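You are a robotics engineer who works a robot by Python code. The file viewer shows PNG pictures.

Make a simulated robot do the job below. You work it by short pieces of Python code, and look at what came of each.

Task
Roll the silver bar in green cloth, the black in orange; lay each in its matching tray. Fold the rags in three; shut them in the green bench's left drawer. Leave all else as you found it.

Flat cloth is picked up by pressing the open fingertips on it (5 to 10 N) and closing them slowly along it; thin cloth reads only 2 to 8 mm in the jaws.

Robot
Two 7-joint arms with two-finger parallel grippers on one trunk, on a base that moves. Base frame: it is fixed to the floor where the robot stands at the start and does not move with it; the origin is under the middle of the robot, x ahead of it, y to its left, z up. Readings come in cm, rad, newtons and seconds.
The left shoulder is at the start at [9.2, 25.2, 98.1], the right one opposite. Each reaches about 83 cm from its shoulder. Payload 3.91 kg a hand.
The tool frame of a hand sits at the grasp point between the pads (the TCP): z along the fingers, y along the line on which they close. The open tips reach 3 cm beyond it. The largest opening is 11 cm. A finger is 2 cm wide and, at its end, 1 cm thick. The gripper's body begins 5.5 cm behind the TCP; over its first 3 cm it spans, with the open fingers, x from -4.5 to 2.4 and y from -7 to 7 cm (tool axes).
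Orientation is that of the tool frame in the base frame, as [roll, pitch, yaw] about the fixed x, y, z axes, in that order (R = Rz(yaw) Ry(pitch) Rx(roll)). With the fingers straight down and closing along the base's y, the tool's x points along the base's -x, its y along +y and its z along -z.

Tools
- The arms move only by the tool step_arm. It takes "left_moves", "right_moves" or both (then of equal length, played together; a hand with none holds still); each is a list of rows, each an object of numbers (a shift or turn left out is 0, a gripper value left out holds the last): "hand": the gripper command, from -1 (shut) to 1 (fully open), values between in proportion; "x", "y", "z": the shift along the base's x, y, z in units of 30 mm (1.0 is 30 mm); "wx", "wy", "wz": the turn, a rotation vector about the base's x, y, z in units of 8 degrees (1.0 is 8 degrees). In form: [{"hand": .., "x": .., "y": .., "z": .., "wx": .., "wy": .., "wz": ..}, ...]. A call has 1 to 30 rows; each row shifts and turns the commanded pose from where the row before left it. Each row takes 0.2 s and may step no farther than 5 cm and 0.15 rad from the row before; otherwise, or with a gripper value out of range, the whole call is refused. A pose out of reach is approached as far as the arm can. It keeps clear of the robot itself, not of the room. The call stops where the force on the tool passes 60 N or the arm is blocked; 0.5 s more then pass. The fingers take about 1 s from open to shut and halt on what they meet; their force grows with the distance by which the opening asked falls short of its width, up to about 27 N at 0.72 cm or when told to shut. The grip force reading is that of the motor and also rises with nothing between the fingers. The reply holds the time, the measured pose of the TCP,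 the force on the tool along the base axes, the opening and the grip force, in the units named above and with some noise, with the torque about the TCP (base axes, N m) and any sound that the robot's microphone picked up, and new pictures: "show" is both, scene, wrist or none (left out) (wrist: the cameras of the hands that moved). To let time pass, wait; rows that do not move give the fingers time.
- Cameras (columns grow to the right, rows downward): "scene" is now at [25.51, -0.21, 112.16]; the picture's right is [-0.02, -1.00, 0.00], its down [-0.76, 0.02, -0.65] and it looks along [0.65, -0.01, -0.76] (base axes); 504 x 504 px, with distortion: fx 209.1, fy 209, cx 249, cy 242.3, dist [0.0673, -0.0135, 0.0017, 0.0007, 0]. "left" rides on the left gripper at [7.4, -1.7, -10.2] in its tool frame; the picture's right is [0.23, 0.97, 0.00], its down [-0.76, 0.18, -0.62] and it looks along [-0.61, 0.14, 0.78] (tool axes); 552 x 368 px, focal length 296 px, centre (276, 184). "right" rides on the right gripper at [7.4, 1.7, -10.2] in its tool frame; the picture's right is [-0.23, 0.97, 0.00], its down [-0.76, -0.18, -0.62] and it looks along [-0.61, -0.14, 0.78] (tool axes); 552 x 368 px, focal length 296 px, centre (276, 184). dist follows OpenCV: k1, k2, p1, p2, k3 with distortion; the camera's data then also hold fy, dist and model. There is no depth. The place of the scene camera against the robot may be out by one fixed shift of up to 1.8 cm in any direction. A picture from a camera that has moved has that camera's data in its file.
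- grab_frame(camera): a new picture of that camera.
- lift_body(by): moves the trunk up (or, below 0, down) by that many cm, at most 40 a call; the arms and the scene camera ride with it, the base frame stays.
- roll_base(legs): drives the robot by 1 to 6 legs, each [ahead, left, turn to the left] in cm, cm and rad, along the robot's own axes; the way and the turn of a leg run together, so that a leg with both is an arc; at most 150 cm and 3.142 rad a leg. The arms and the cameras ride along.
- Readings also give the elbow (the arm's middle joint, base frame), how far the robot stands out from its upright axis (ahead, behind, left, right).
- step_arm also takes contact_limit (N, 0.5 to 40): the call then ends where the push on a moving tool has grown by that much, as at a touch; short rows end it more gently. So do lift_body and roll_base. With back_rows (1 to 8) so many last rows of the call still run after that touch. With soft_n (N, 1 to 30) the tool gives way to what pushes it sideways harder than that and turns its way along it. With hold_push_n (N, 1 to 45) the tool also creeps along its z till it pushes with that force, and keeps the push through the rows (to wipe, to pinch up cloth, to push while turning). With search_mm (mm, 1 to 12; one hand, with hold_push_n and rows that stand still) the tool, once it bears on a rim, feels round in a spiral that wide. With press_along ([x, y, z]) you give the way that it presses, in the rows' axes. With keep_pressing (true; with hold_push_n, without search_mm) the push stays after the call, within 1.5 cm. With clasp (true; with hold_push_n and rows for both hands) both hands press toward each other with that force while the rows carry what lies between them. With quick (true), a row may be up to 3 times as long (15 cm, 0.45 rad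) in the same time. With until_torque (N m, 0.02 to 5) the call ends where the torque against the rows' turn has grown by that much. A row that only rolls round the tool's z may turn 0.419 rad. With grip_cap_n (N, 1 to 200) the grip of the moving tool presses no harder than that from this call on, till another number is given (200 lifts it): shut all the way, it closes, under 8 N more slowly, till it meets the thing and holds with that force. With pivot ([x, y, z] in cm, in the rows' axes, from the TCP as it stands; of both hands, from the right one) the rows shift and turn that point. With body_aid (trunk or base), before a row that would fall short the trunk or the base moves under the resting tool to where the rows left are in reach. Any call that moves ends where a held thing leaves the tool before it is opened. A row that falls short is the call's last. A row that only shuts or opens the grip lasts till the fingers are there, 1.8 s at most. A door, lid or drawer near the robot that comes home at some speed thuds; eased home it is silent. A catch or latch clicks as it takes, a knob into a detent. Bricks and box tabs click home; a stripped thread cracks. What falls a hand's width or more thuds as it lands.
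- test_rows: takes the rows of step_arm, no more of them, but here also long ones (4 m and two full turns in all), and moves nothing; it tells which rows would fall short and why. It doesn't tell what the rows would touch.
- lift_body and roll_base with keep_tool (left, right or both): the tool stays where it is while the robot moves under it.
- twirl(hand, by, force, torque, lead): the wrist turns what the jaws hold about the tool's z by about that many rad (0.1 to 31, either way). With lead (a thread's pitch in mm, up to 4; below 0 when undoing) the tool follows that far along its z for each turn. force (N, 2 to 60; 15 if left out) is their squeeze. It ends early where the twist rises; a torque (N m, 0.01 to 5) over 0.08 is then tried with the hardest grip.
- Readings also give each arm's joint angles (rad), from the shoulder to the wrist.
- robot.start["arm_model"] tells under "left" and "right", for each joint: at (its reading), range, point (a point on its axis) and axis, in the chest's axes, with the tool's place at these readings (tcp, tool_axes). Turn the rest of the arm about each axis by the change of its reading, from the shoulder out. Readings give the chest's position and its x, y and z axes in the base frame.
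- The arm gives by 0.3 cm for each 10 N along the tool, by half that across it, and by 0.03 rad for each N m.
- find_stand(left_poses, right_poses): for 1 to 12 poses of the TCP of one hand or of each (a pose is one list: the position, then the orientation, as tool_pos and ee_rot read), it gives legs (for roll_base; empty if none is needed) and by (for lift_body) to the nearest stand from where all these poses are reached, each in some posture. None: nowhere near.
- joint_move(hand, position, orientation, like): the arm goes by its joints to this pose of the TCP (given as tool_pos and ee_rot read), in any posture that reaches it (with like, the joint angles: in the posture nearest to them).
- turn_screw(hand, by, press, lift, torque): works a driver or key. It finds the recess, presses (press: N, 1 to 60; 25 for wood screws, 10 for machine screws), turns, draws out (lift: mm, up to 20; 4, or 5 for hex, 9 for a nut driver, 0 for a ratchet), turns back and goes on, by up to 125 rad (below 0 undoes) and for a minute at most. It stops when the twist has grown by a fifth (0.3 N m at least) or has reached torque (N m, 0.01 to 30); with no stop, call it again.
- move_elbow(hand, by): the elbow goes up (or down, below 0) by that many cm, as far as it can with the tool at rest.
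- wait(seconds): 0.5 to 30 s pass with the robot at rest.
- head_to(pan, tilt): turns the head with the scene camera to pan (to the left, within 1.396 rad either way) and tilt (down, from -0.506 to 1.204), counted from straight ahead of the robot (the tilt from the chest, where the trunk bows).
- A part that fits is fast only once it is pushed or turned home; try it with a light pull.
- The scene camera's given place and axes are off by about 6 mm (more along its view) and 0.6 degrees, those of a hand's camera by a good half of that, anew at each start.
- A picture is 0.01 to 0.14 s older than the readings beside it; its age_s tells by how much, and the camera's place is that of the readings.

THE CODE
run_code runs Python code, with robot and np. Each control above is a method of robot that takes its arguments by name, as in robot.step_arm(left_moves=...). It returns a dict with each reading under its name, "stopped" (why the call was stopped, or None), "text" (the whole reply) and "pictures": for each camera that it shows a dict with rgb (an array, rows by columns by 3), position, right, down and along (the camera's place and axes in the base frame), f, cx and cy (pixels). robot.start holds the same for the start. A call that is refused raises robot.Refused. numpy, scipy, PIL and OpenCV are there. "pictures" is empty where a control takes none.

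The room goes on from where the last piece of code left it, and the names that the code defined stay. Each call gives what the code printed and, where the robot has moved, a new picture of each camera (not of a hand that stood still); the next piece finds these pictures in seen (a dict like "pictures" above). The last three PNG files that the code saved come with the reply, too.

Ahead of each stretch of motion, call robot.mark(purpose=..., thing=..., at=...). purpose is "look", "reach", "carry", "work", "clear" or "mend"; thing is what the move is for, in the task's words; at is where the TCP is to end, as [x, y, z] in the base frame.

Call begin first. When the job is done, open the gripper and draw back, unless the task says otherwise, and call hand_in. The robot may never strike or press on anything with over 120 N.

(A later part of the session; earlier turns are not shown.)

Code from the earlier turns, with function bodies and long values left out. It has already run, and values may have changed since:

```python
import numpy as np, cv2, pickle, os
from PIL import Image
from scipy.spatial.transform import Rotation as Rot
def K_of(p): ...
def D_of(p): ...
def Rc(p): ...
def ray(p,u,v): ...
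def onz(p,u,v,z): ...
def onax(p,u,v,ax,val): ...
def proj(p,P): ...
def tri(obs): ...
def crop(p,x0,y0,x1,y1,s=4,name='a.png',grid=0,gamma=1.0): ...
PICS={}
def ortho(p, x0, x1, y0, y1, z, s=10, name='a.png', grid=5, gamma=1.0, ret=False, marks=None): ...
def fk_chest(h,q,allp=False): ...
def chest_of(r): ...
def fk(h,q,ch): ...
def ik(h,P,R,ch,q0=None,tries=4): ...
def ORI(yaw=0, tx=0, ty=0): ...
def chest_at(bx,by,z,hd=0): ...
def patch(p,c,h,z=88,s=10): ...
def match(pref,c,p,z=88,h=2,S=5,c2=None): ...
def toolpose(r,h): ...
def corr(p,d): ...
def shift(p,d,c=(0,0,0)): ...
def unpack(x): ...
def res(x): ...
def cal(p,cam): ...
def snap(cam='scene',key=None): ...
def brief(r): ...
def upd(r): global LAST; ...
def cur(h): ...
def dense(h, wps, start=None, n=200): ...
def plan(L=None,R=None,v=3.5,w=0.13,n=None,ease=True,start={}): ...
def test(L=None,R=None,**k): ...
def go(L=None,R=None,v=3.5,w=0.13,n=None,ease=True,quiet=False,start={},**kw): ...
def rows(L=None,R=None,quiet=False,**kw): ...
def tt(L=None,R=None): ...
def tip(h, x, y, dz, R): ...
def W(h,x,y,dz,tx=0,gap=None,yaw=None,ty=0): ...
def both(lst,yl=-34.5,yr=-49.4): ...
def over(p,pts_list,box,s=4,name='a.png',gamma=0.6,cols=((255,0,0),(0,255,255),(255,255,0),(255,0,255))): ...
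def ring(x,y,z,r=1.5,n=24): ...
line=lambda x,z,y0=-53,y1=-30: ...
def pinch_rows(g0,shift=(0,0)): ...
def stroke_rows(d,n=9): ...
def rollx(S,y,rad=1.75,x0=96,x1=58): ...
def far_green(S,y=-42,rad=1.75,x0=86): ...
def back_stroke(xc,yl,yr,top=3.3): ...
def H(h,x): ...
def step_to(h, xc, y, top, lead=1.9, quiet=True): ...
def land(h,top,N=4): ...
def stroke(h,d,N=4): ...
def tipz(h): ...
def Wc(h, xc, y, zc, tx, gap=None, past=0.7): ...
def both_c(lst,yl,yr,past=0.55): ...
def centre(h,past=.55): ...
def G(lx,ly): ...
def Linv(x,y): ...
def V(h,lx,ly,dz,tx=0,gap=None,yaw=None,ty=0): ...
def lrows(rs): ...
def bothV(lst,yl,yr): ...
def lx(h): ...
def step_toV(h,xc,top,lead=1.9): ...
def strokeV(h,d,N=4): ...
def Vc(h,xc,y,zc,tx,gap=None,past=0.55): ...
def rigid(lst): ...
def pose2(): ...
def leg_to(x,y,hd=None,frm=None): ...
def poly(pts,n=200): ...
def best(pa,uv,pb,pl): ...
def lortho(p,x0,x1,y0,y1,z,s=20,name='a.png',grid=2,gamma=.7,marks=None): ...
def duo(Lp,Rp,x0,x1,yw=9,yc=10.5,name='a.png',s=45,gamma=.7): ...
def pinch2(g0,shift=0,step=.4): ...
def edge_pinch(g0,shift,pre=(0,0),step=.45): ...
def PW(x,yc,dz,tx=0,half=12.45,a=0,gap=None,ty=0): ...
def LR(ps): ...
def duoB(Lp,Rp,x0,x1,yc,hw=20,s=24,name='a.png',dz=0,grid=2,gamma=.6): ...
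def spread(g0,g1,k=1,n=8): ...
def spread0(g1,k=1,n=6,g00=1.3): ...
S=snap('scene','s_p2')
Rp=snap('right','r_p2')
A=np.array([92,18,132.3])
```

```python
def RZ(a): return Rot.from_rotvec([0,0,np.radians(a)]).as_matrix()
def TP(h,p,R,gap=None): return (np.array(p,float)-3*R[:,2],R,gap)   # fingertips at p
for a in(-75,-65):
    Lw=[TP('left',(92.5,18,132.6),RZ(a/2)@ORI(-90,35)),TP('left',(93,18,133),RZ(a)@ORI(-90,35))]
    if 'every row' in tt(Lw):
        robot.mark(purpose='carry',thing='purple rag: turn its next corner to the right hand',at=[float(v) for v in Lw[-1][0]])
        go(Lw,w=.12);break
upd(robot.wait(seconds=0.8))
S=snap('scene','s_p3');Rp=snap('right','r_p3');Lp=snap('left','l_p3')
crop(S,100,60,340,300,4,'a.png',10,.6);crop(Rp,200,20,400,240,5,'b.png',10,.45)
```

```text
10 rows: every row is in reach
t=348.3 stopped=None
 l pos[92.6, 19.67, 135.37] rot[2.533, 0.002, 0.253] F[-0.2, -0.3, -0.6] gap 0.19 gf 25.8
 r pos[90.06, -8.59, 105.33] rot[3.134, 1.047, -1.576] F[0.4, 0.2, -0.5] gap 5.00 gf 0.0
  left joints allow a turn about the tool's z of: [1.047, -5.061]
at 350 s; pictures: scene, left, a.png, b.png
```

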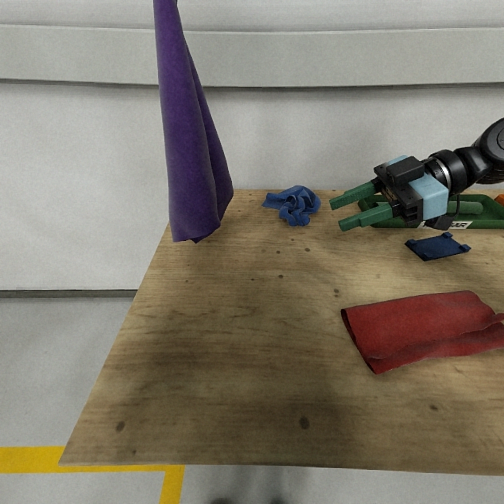

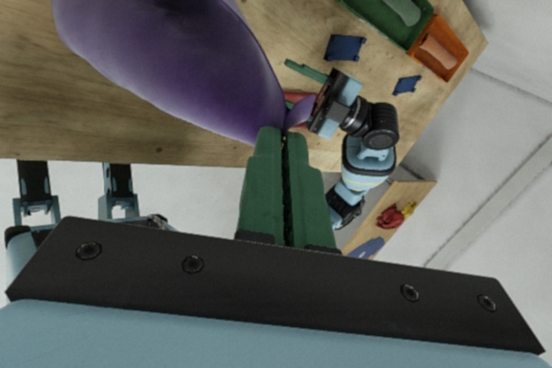

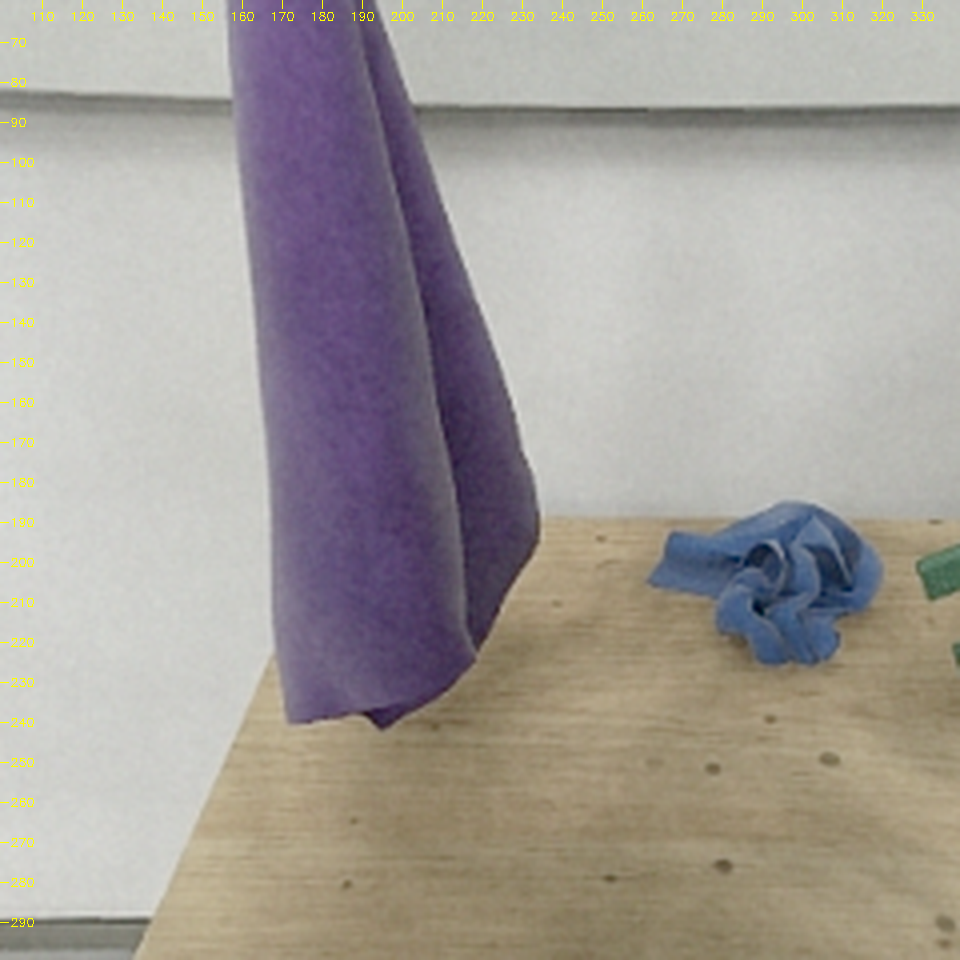

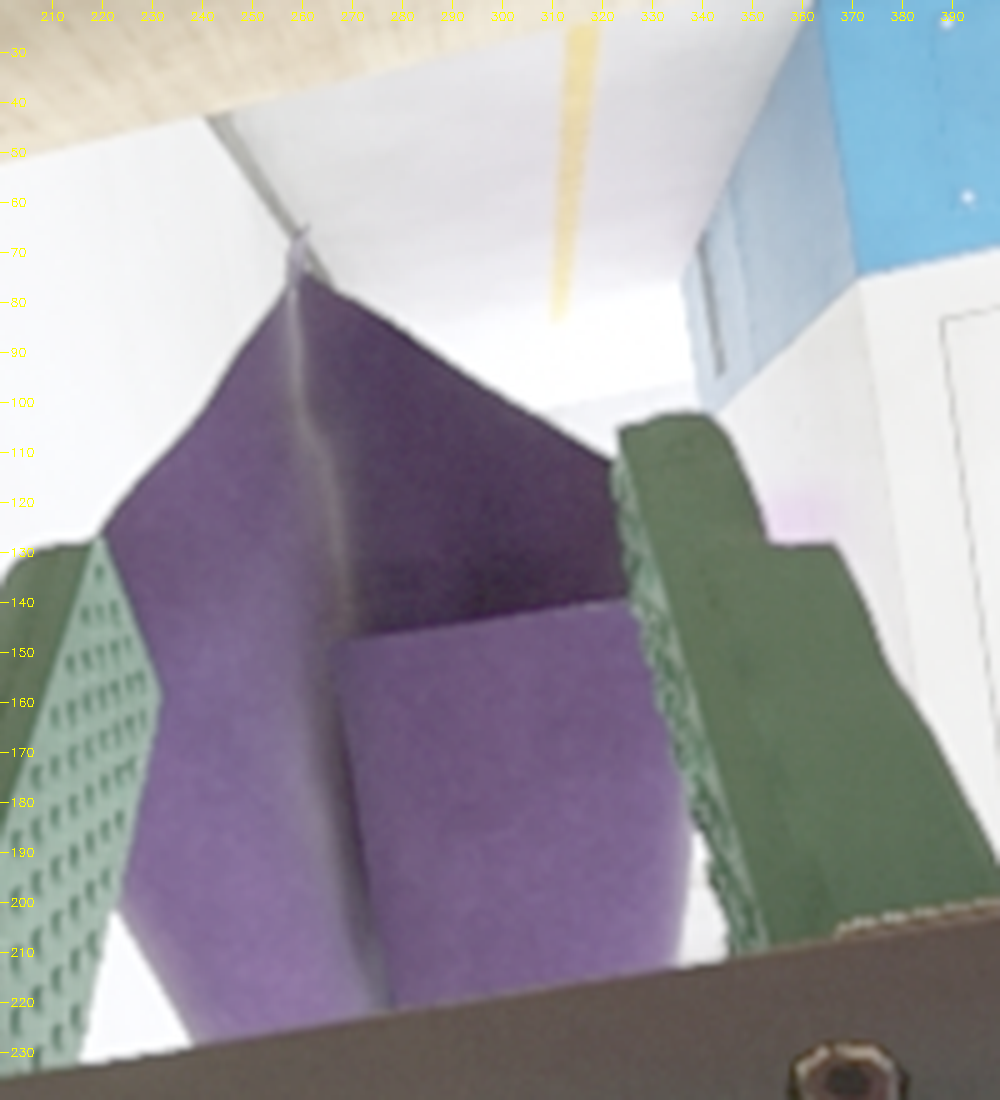

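```python
def moved(p,T0,T1):
    # picture p taken with the held thing at pose T0 -> as if the thing were at T1
    R=T1[1]@T0[1].T;q=dict(p);q['position']=T1[0]+R@(np.array(p['position'])-T0[0])
    for k in('right','down','along'):q[k]=R@np.array(p[k])
    return q
T0=(np.array([90.16,18.01,134.36]),Rot.from_euler('xyz',[2.532,-0.002,1.578]).as_matrix());T1=cur('left')
S2=moved(PICS['s_p2'],T0,T1);R2=moved(PICS['r_p2'],T0,T1)
print('B',tri([(R2,238.5,150.5),(Rp,267,148)]))
print('C',tri([(R2,288,40.5),(Rp,260.5,64.5),(S2,206,262.5),(S,195,241.5)]))
def pmask(p):
    a=p['rgb'].astype(float);return ((a[...,2]>a[...,1]*1.18+4)&(a[...,0]>a[...,1]*1.08+2))
out=[]
for z in(106,110,116):
    X,Y=np.meshgrid(np.arange(105,80,-.06),np.arange(31,6,-.06),indexing='ij');P=np.stack([X.ravel(),Y.ravel(),np.full(X.size,z)],1);c=0
    for p in(S,Rp,S2,R2):
        uv=np.round(proj(p,P)).astype(int);m=pmask(p);u=np.clip(uv[:,0],0,m.shape[1]-1);v=np.clip(uv[:,1],0,m.shape[0]-1);c=c+m[v,u]
    im=(c.reshape(X.shape)**2*15).astype(np.uint8);im=np.dstack([im]*3).copy()
    for x in range(85,105,5):
        for y in range(10,31,5): cv2.drawMarker(im,(int((31-y)/.06),int((105-x)/.06)),(255,0,0),0,6);cv2.putText(im,'%d,%d'%(x,y),(int((31-y)/.06),int((105-x)/.06)),0,.35,(255,0,0))
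    out.append(im)
Image.fromarray(np.hstack(out)).save('a.png')
for xv in(86,88,90): print(onax(PICS['s_p2'],163,219,0,xv))
Dc=[T1[0]+T1[1]@T0[1].T@(onax(PICS['s_p2'],163,219,0,xv)-T0[0]) for xv in(84,86,88,90)];print(np.round(Dc,1),proj(Rp,np.array(Dc)),proj(S,np.array(Dc)))
```

```text
B (array([ 93.32,  12.07, 105.07]), [array([-0.5, -2.6]), array([0.6, 3. ])])
C (array([92.96, 21.32, 93.39]), [array([1.3, 1.6]), array([ 1.4, -1.3]), array([-2.3, -1.5]), array([0.4, 2.2])])
[ 86.    22.87 106.19]
[ 88.    23.91 104.55]
[ 90.    24.95 102.91]
[[ 94.6  26.6 108.9]
 [ 96.1  24.9 107.2]
 [ 97.6  23.2 105.6]
 [ 99.1  21.6 103.9]] [[276.99 171.11]
 [264.41 163.94]
 [250.91 156.24]
 [236.37 147.95]] [[151.06 176.16]
 [165.75 180.56]
 [178.78 184.45]
 [190.41 187.91]]
at 350 s; pictures: a.png
```

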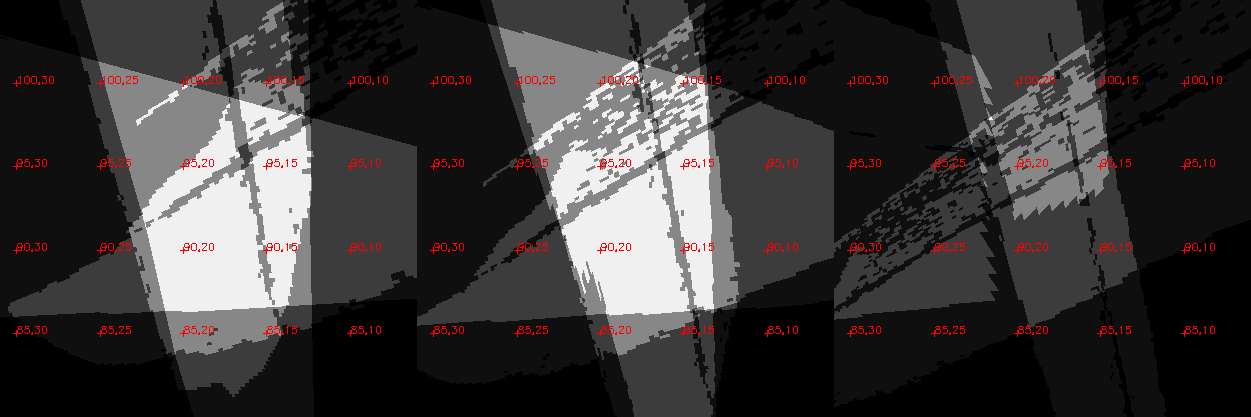

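```python
print(proj(S,np.array([93.32,12.07,105.07])))
R0=RZ(-75)@ORI(-90,35)
def roll(R,a): return R@Rot.from_rotvec([0,0,np.radians(a)]).as_matrix()
Lw=[TP('left',(93,18,133),roll(R0,27)),TP('left',(93,18,133),roll(R0,54))]
Rw=[TP('right',(89.5,-4,105.5),RZ(5)@ORI(90,0,66),4.6),TP('right',(90,-1,108),RZ(10)@ORI(90,0,72),4.2)]
if 'every row' in tt(Lw,Rw):
    robot.mark(purpose='reach',thing='purple rag: second corner',at=[88.5,13,107])
    go(Lw,Rw,w=.12)
    upd(robot.wait(seconds=0.8))
    S=snap('scene','s_p4');Rp=snap('right','r_p4');Lp=snap('left','l_p4')
    crop(S,100,60,340,300,4,'a.png',10,.6);crop(Rp,170,20,400,240,5,'b.png',10,.45)
```

```text
[[233.86 199.47]]
7 rows: every row is in reach
t=354.6 stopped=None
 l pos[92.6, 19.68, 135.44] rot[2.751, -0.485, -0.581] F[-0.2, 0.0, -0.3] gap 0.19 gf 26.5
 r pos[90.45, -3.76, 108.98] rot[-3.12, 1.257, -1.374] F[0.3, 0.2, -0.4] gap 4.40 gf 0.0
  left joints allow a turn about the tool's z of: [0.175, -6.109]
  right joints allow a turn about the tool's z of: [4.363, -2.094]
at 356 s; pictures: scene, right, left, a.png, b.png
```

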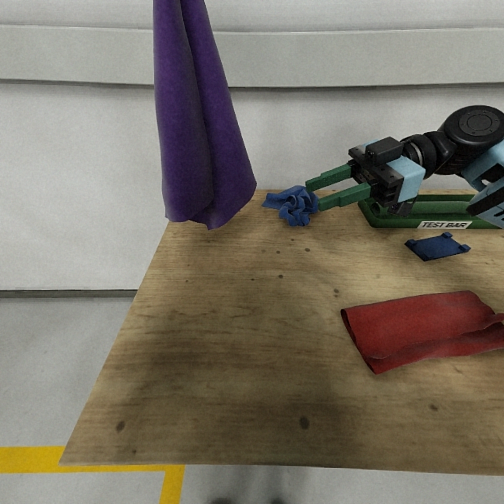

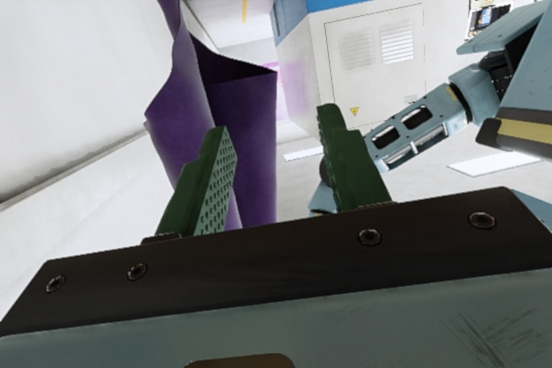

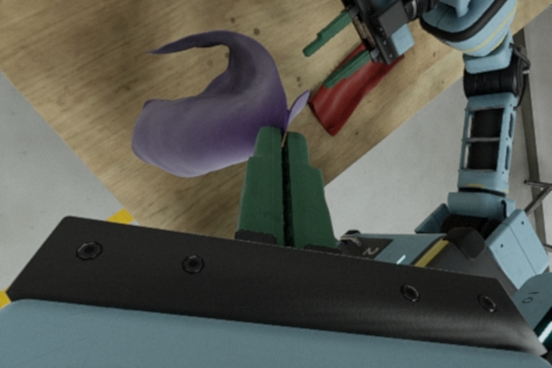

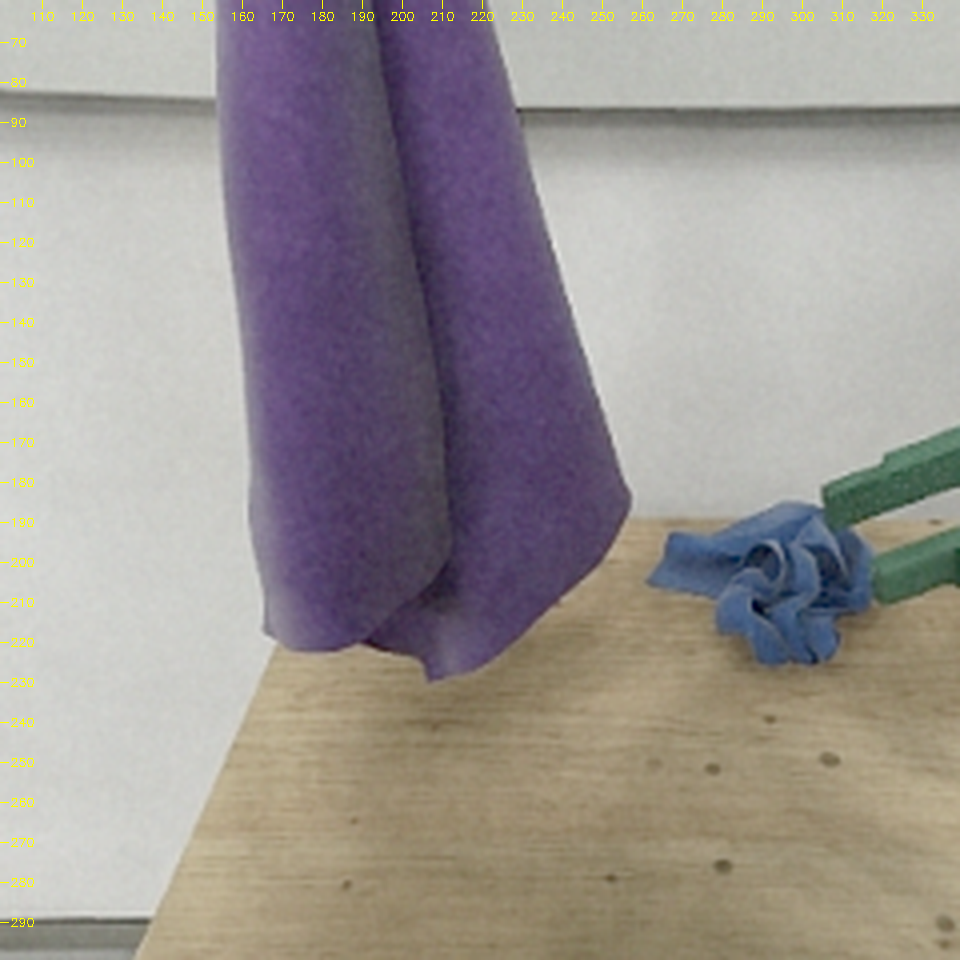

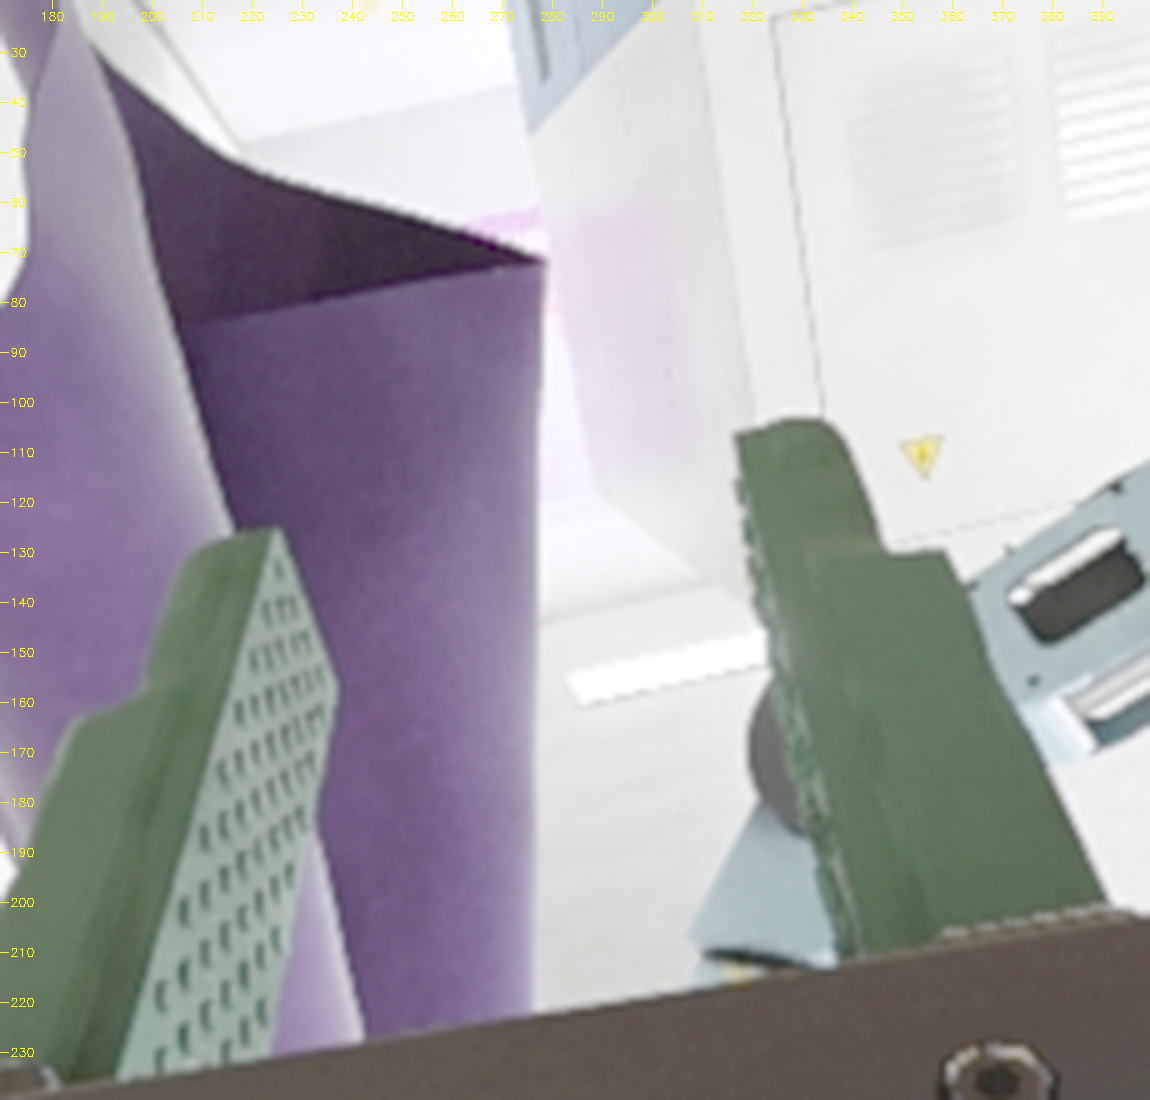

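```python
for A_ in((90,18,133),(86,16,133),(84,14,132),(86,20,131)):
  for a,ty_ in((-129,0),(-129,-15),(-115,-15)):
    print(A_,a,ty_,end=' ');t=robot.test_rows(**plan([TP('left',A_,RZ(a)@ORI(-90,35,ty_))],v=4.6,w=.145,ease=False)[0])['text'];print(t[:170])
```

```text
(90, 18, 133) -129 0 left hand would fall short: row 3, 4 (row 3: joint 6, 7 at its end (1 is at the shoulder); short by 0.1 cm and 0.07 rad; the last pose is in reach with the trunk moved by
(90, 18, 133) -129 -15 left hand would fall short: row 3, 4, 5, 6 (row 3: joint 6, 7 at its end (1 is at the shoulder); short by 0.1 cm and 0.122 rad; no clear posture reaches the last pose fro
(90, 18, 133) -115 -15 left hand would fall short: row 4, 5, 6 (row 4: joint 6, 7 at its end (1 is at the shoulder); short by 0.1 cm and 0.105 rad; no clear posture reaches the last pose from h
(86, 16, 133) -129 0 every row is in reach
(86, 16, 133) -129 -15 left hand would fall short: row 4, 5, 6 (row 4: joint 6, 7 at its end (1 is at the shoulder); short by 0.7 cm and 0.122 rad; no clear posture reaches the last pose from h
(86, 16, 133) -115 -15 left hand would fall short: row 5, 6 (row 5: joint 5, 6 at its end (1 is at the shoulder); short by 0.7 cm and 0.087 rad; the last pose is in reach with the trunk moved b
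(84, 14, 132) -129 0 every row is in reach
(84, 14, 132) -129 -15 left hand would fall short: row 4, 5, 6 (row 4: joint 6, 7 at its end (1 is at the shoulder); short by 0.4 cm and 0.052 rad; no clear posture reaches the last pose from h
(84, 14, 132) -115 -15 left hand would fall short: row 6 (row 6: joint 5, 6 at its end (1 is at the shoulder); short by 0.9 cm and 0.087 rad; the last pose is in reach with the trunk moved by 5
(86, 20, 131) -129 0 every row is in reach
(86, 20, 131) -129 -15 left hand would fall short: row 4, 5, 6 (row 4: joint 6, 7 at its end (1 is at the shoulder); short by 0.7 cm and 0.122 rad; no clear posture reaches the last pose from h
(86, 20, 131) -115 -15 left hand would fall short: row 6 (row 6: joint 5, 6 at its end (1 is at the shoulder); short by 0.7 cm and 0.105 rad; the last pose is in reach with the trunk moved by 5
at 358 s; pictures: scene
```

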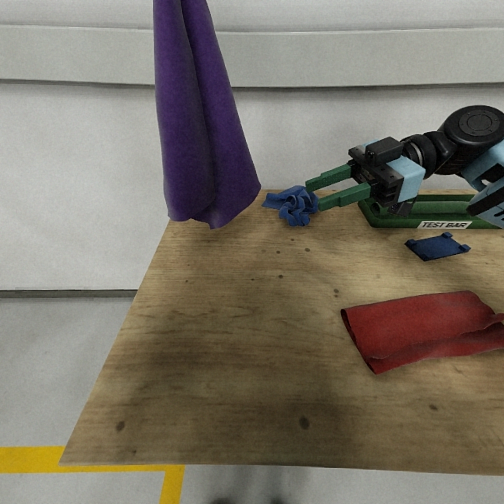

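```python
Lw=[TP('left',(86,17.5,132.5),RZ(-129)@ORI(-90,35))];Rw=[TP('right',(84,-1,107.5),RZ(10)@ORI(90,0,72),4.2)]
if 'every row' in tt(Lw,Rw):
    go(Lw,Rw,v=1.3,w=.08)
    upd(robot.wait(seconds=1.0))
    S=snap('scene','s_p5');Rp=snap('right','r_p5');Lp=snap('left','l_p5')
    crop(S,100,60,340,300,4,'a.png',10,.6);crop(Rp,140,0,370,220,5,'b.png',10,.45)
```

```text
4 rows: every row is in reach
t=360.6 stopped=None
 l pos[86.98, 18.81, 134.96] rot[2.532, -0.002, -0.686] F[0.1, 0.0, 0.0] gap 0.19 gf 25.8
 r pos[84.54, -3.78, 108.44] rot[3.13, 1.259, -1.409] F[0.4, 0.4, -0.3] gap 4.40 gf 0.1
  left joints allow a turn about the tool's z of: [0.0, -5.934]
  right joints allow a turn about the tool's z of: [4.363, -2.269]
at 362 s; pictures: scene, right, left, a.png, b.png
```

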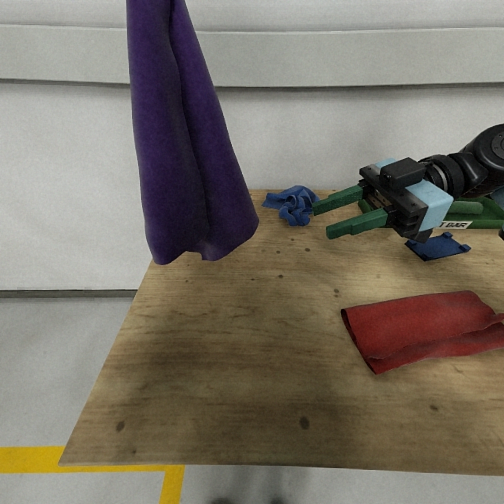

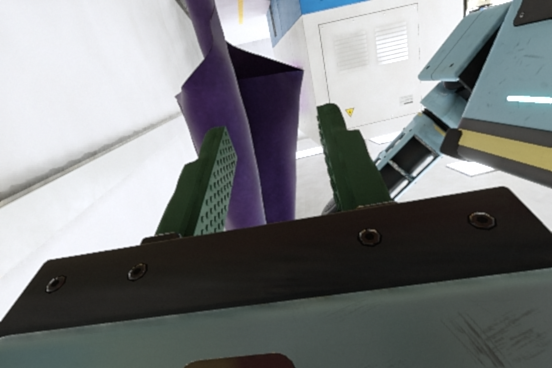

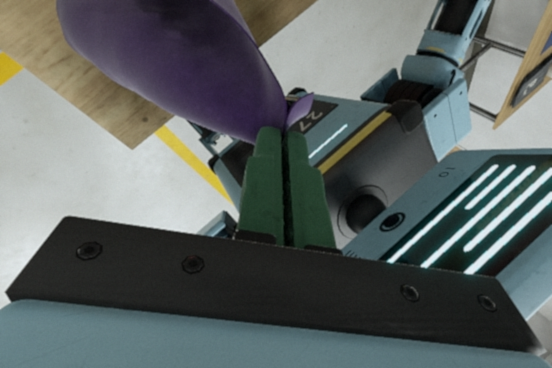

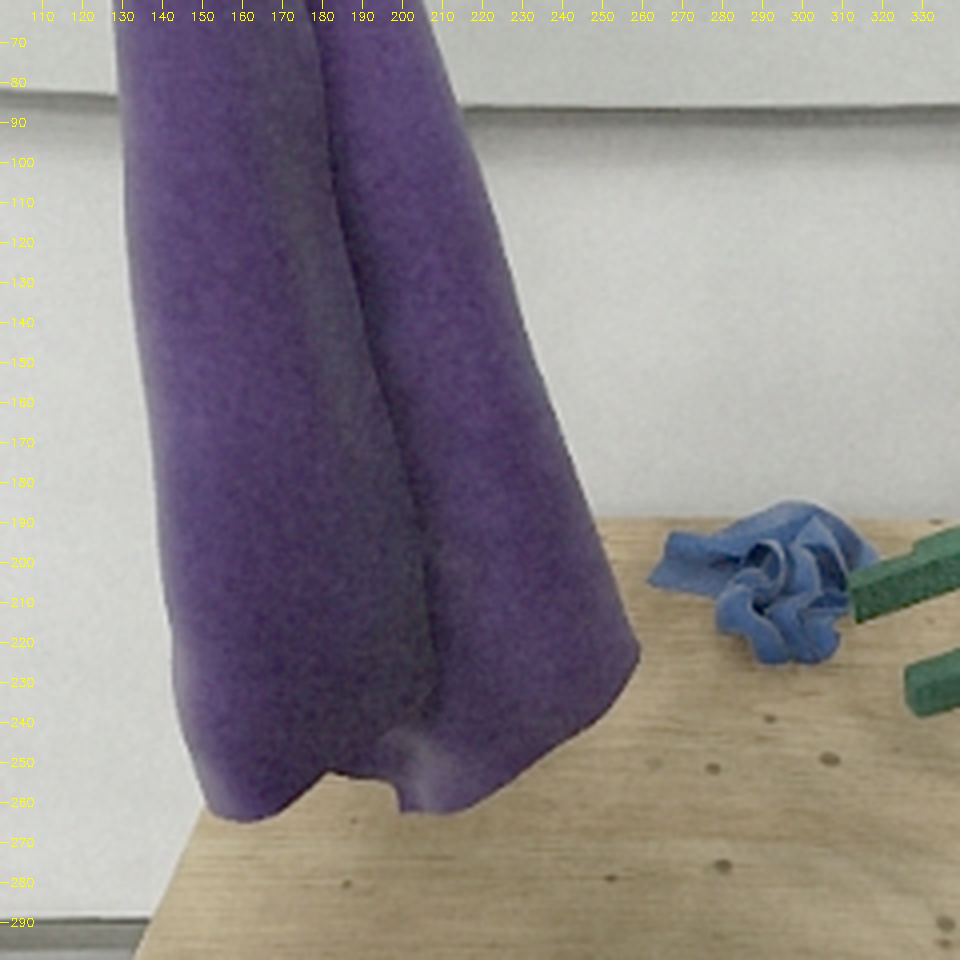

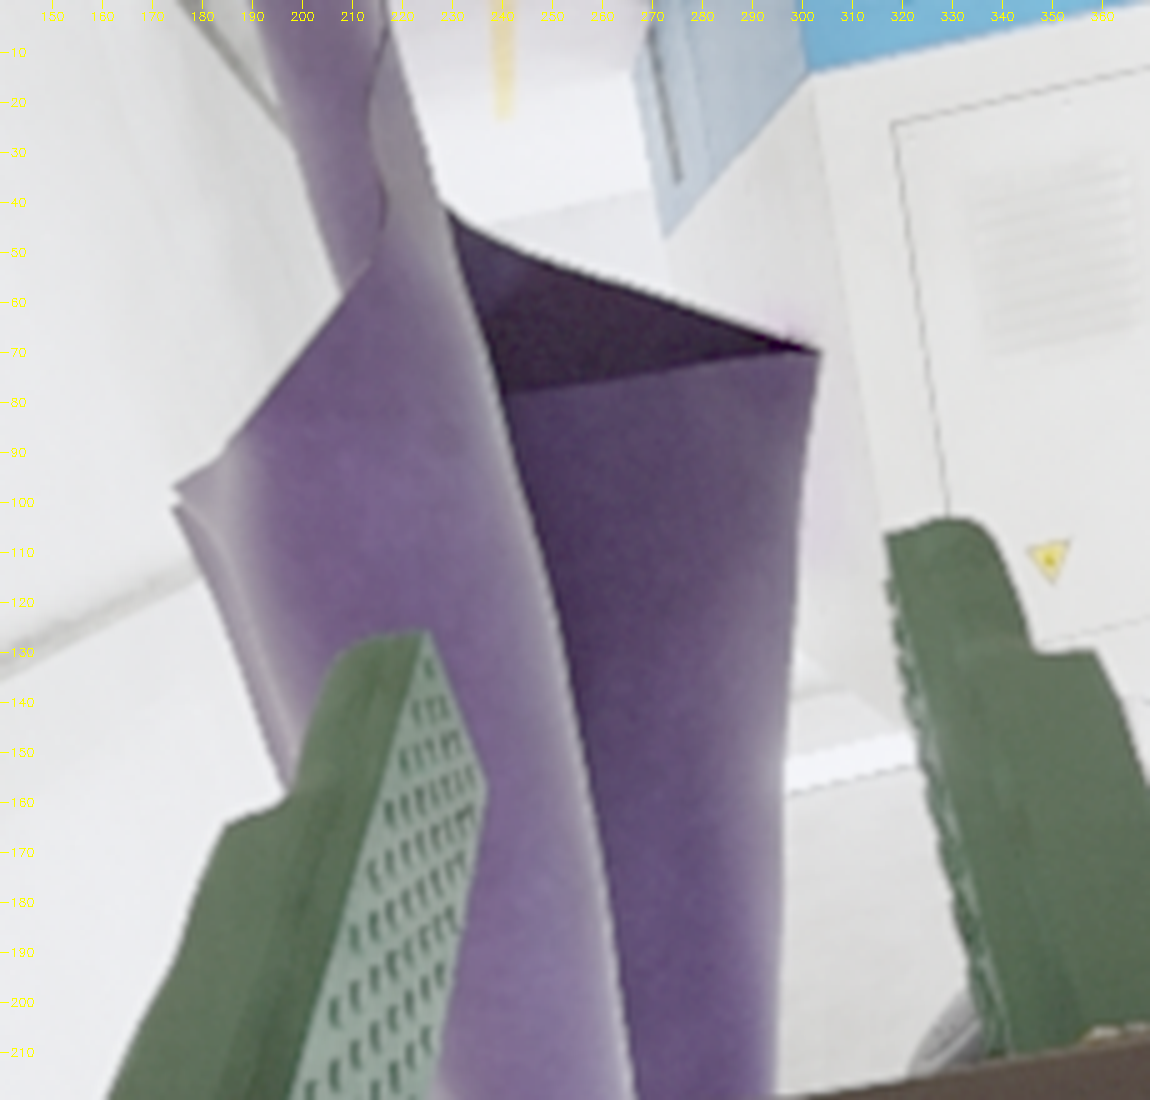

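```python
def PL(A_,yaw,lean,az): return TP('left',A_,Rot.from_rotvec(np.radians(lean)*np.array([np.sin(np.radians(az)),-np.cos(np.radians(az)),0])).as_matrix()@ORI(yaw))
print(np.abs(PL((86,17.5,132.5),-219,35,-129)[1]-cur('left')[1]).max())
for A_,lean,az in(((92,18,132),20,20),((92,18,132),30,30),((92,18,132),25,0),((94,20,131),15,20)):
    Lw=[PL((88,18,132.5),-165,32,-80),PL((91,18,132.5),-105,30,-20),PL(A_,-45,lean,az)]
    Rw=[TP('right',(82,-1,107.5),RZ(0)@ORI(90,0,72),4.2),TP('right',(80.5,0,107.5),RZ(-9)@ORI(90,0,72),4.2),TP('right',(80,2,107.5),RZ(-18)@ORI(90,0,72),4.2)]
    print(A_,lean,az);tt(Lw,Rw)
```

```text
0.0043667372390850945
(92, 18, 132) 20 20
21 rows: every row is in reach
(92, 18, 132) 30 30
21 rows: every row is in reach
(92, 18, 132) 25 0
21 rows: every row is in reach
(94, 20, 131) 15 20
21 rows: every row is in reach
at 363 s; pictures: scene
```

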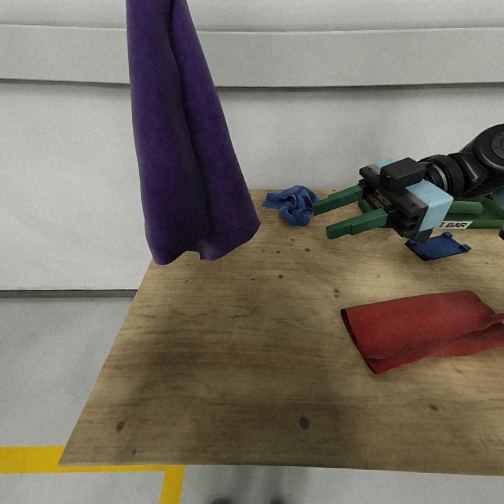

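```python
Lw=[PL((88,18,132.5),-165,32,-80),PL((91,18,132.5),-105,30,-20),PL((92,18,132),-45,30,30)]
Rw=[TP('right',(82,-1,107.5),RZ(0)@ORI(90,0,72),4.2),TP('right',(80.5,0,107),RZ(-9)@ORI(90,0,72),4.2),TP('right',(80,3,106.5),RZ(-18)@ORI(90,0,72),4.2)]
robot.mark(purpose='reach',thing='purple rag: second corner',at=[85,18,106])
go(Lw,Rw,w=.14)
upd(robot.wait(seconds=1.0))
S=snap('scene','s_p6');Rp=snap('right','r_p6');Lp=snap('left','l_p6')
crop(S,100,60,340,300,4,'a.png',10,.6);crop(Rp,140,0,370,220,5,'b.png',10,.45)
```

```text
t=368.6 stopped=None
 l pos[90.69, 17.24, 134.66] rot[2.632, 0.126, 2.319] F[-0.4, 0.1, -0.3] gap 0.19 gf 26.4
 r pos[79.05, 0.28, 107.39] rot[3.138, 1.255, -1.887] F[0.4, 0.1, -0.7] gap 4.40 gf 0.0
  left joints allow a turn about the tool's z of: [3.142, -2.793]
  right joints allow a turn about the tool's z of: [2.967, -2.967]
at 370 s; pictures: scene, right, left, a.png, b.png
```

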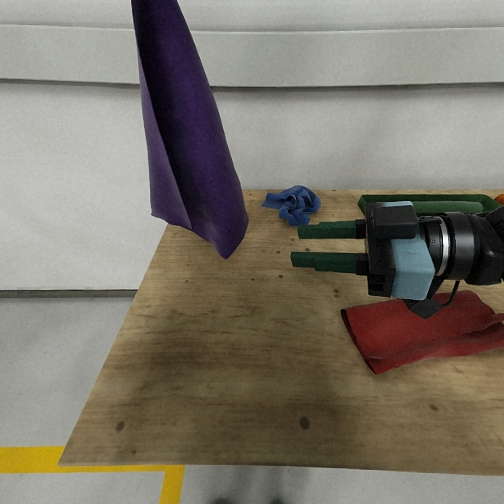

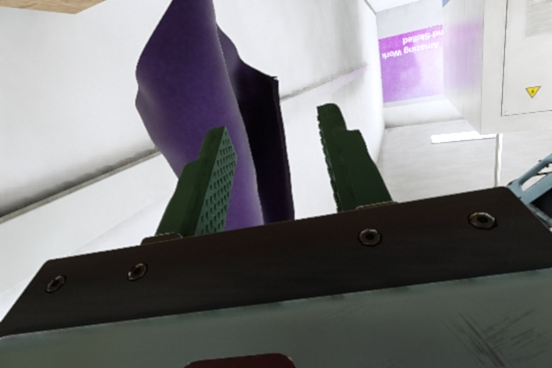

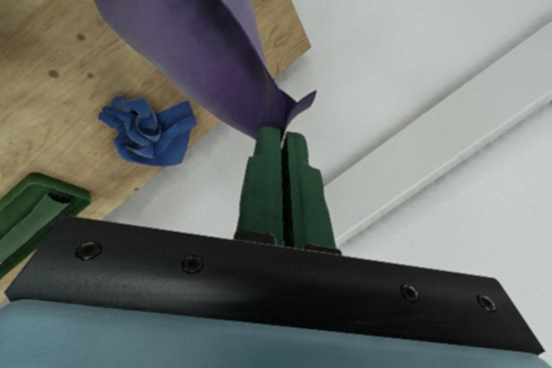

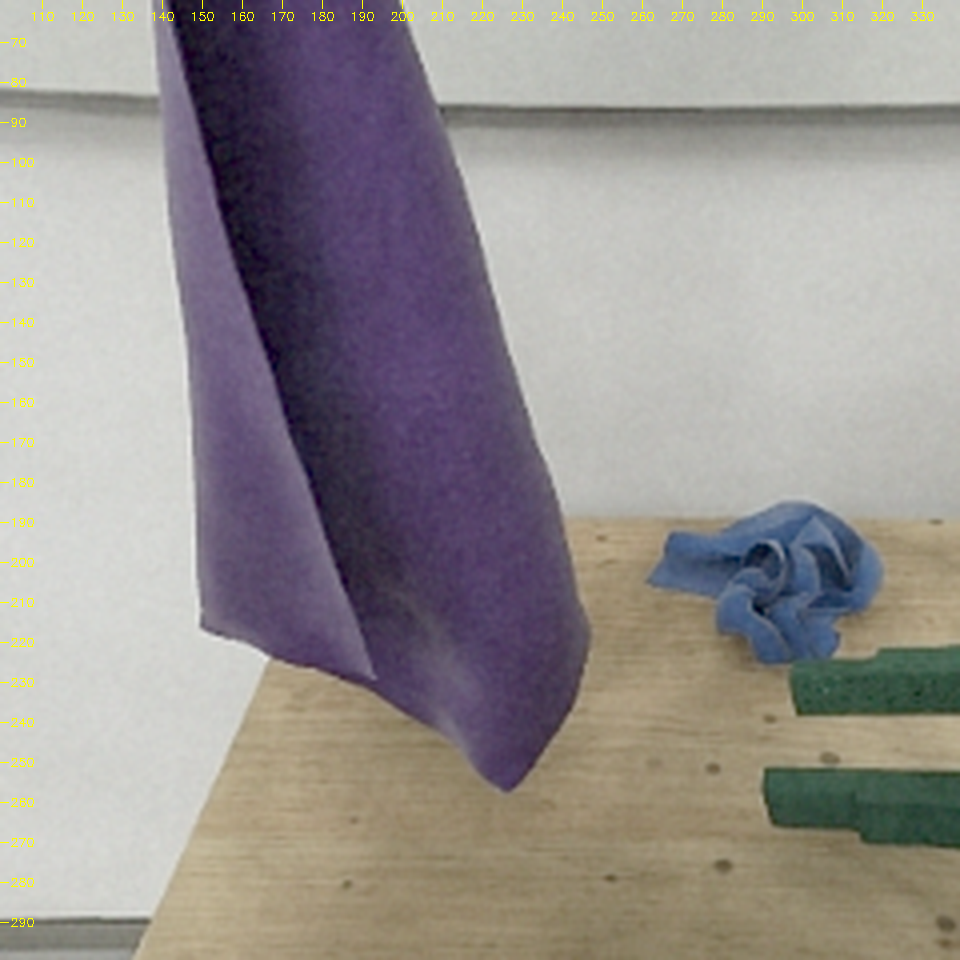

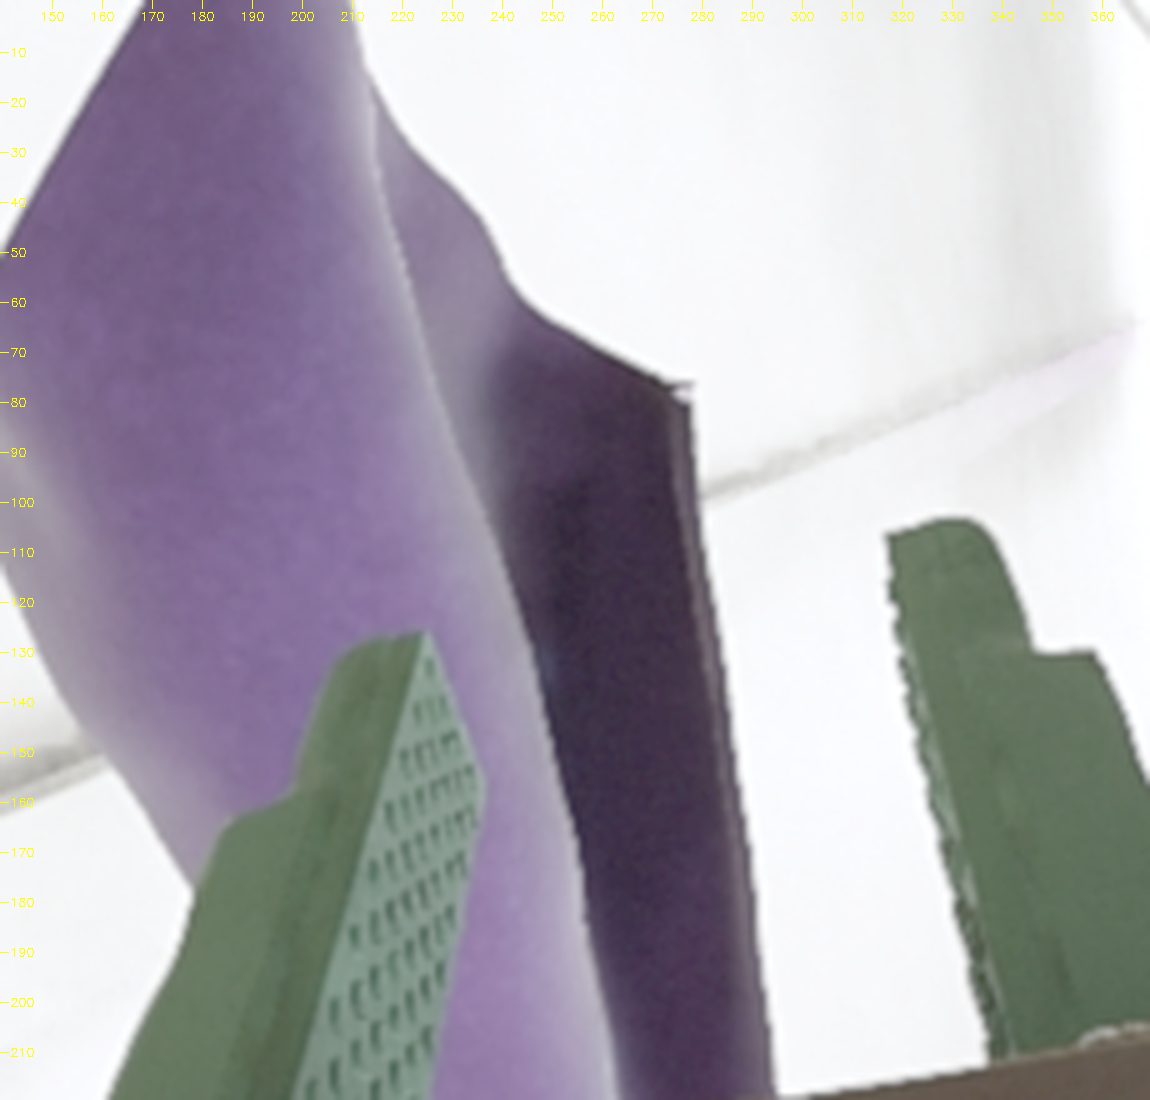

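```python
print(tri([(S,193.3,229),(Rp,277.5,80)]));print(tri([(S,193.3,229),(Rp,278,76)]));print(tri([(S,150,216),(Rp,274,76)]))
for v in(100,120,140): print([tri([(S,u_,v_),(Rp,277.5+(v-80)*.115,v)]) for u_,v_ in((188,213),(184,200),(180,187),(175,172))])
print(Rp['position'])
```

```text
(array([ 85.56,  18.41, 104.33]), [array([-0.2,  0.8]), array([-0.8,  1.1])])
(array([ 85.59,  18.51, 104.08]), [array([-0.5,  1.7]), array([-1.8,  2.6])])
(array([ 89.31,  26.78, 103.9 ]), [array([-0.3,  1. ]), array([-0.9,  1.3])])
[(array([ 86.32,  19.09, 106.58]), [array([-1.,  3.]), array([-2.6,  4.1])]), (array([ 87.31,  19.99, 107.34]), [array([-2.4,  8.3]), array([-6.3, 11.3])]), (array([ 88.18,  20.79, 108.14]), [array([-3.4, 13.9]), array([-9. , 18.3])]), (array([ 89.01,  21.63, 109.11]), [array([-4. , 20.7]), array([-10.8,  26. ])])]
[(array([ 85.66,  18.41, 108.  ]), [array([ 0.6, -1.6]), array([ 1.5, -2.1])]), (array([ 86.67,  19.34, 108.75]), [array([-1.2,  3.3]), array([-2.7,  4.3])]), (array([ 87.58,  20.2 , 109.53]), [array([-2.7,  8.5]), array([-5.8, 10.7])]), (array([ 88.5 ,  21.12, 110.48]), [array([-4. , 14.7]), array([-8.2, 17.7])])]
[(array([ 84.94,  17.65, 109.41]), [array([ 2.9, -6.4]), array([ 6. , -8.1])]), (array([ 85.95,  18.59, 110.15]), [array([ 0.8, -1.8]), array([ 1.5, -2.2])]), (array([ 86.89,  19.47, 110.93]), [array([-1.2,  2.9]), array([-2.1,  3.6])]), (array([ 87.86,  20.45, 111.86]), [array([-3. ,  8.6]), array([-5.1,  9.9])])]
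[ 73.85 -10.57 103.9 ]
at 370 s; pictures: none, as the robot has not moved
```

```python
RD_=RZ(-24)@ORI(90,0,79);tp=np.array([86.75,20.7,106.1])
Rw=[TP('right',tp-9*RD_[:,2],RD_,3.8),TP('right',tp-4.5*RD_[:,2],RD_,3.6)]
if 'every row' in tt(None,Rw+[TP('right',tp,RD_,3.6)]):
    go(None,Rw,v=2.4)
    S=snap('scene');Rp=snap('right')
    crop(S,130,150,290,290,6,'a.png',10,.6);crop(Rp,170,0,400,220,5,'b.png',10,.45)
    print(proj(S,np.array([85.5,18.35,104.3])),proj(Rp,np.array([85.5,18.35,104.3])))
```

```text
5 rows: every row is in reach
t=372.5 stopped=None
 l pos[90.7, 17.25, 134.64] rot[2.631, 0.126, 2.318] F[-0.4, -0.2, -0.3] gap 0.19 gf 26.3
 r pos[83.83, 14.04, 107.57] rot[-3.105, 1.379, -1.956] F[0.4, 0.3, -0.7] gap 3.78 gf 0.0
  right joints allow a turn about the tool's z of: [3.316, -5.934]
[[193.48 230.26]] [[269.94  70.77]]
at 373 s; pictures: scene, right, a.png, b.png
```

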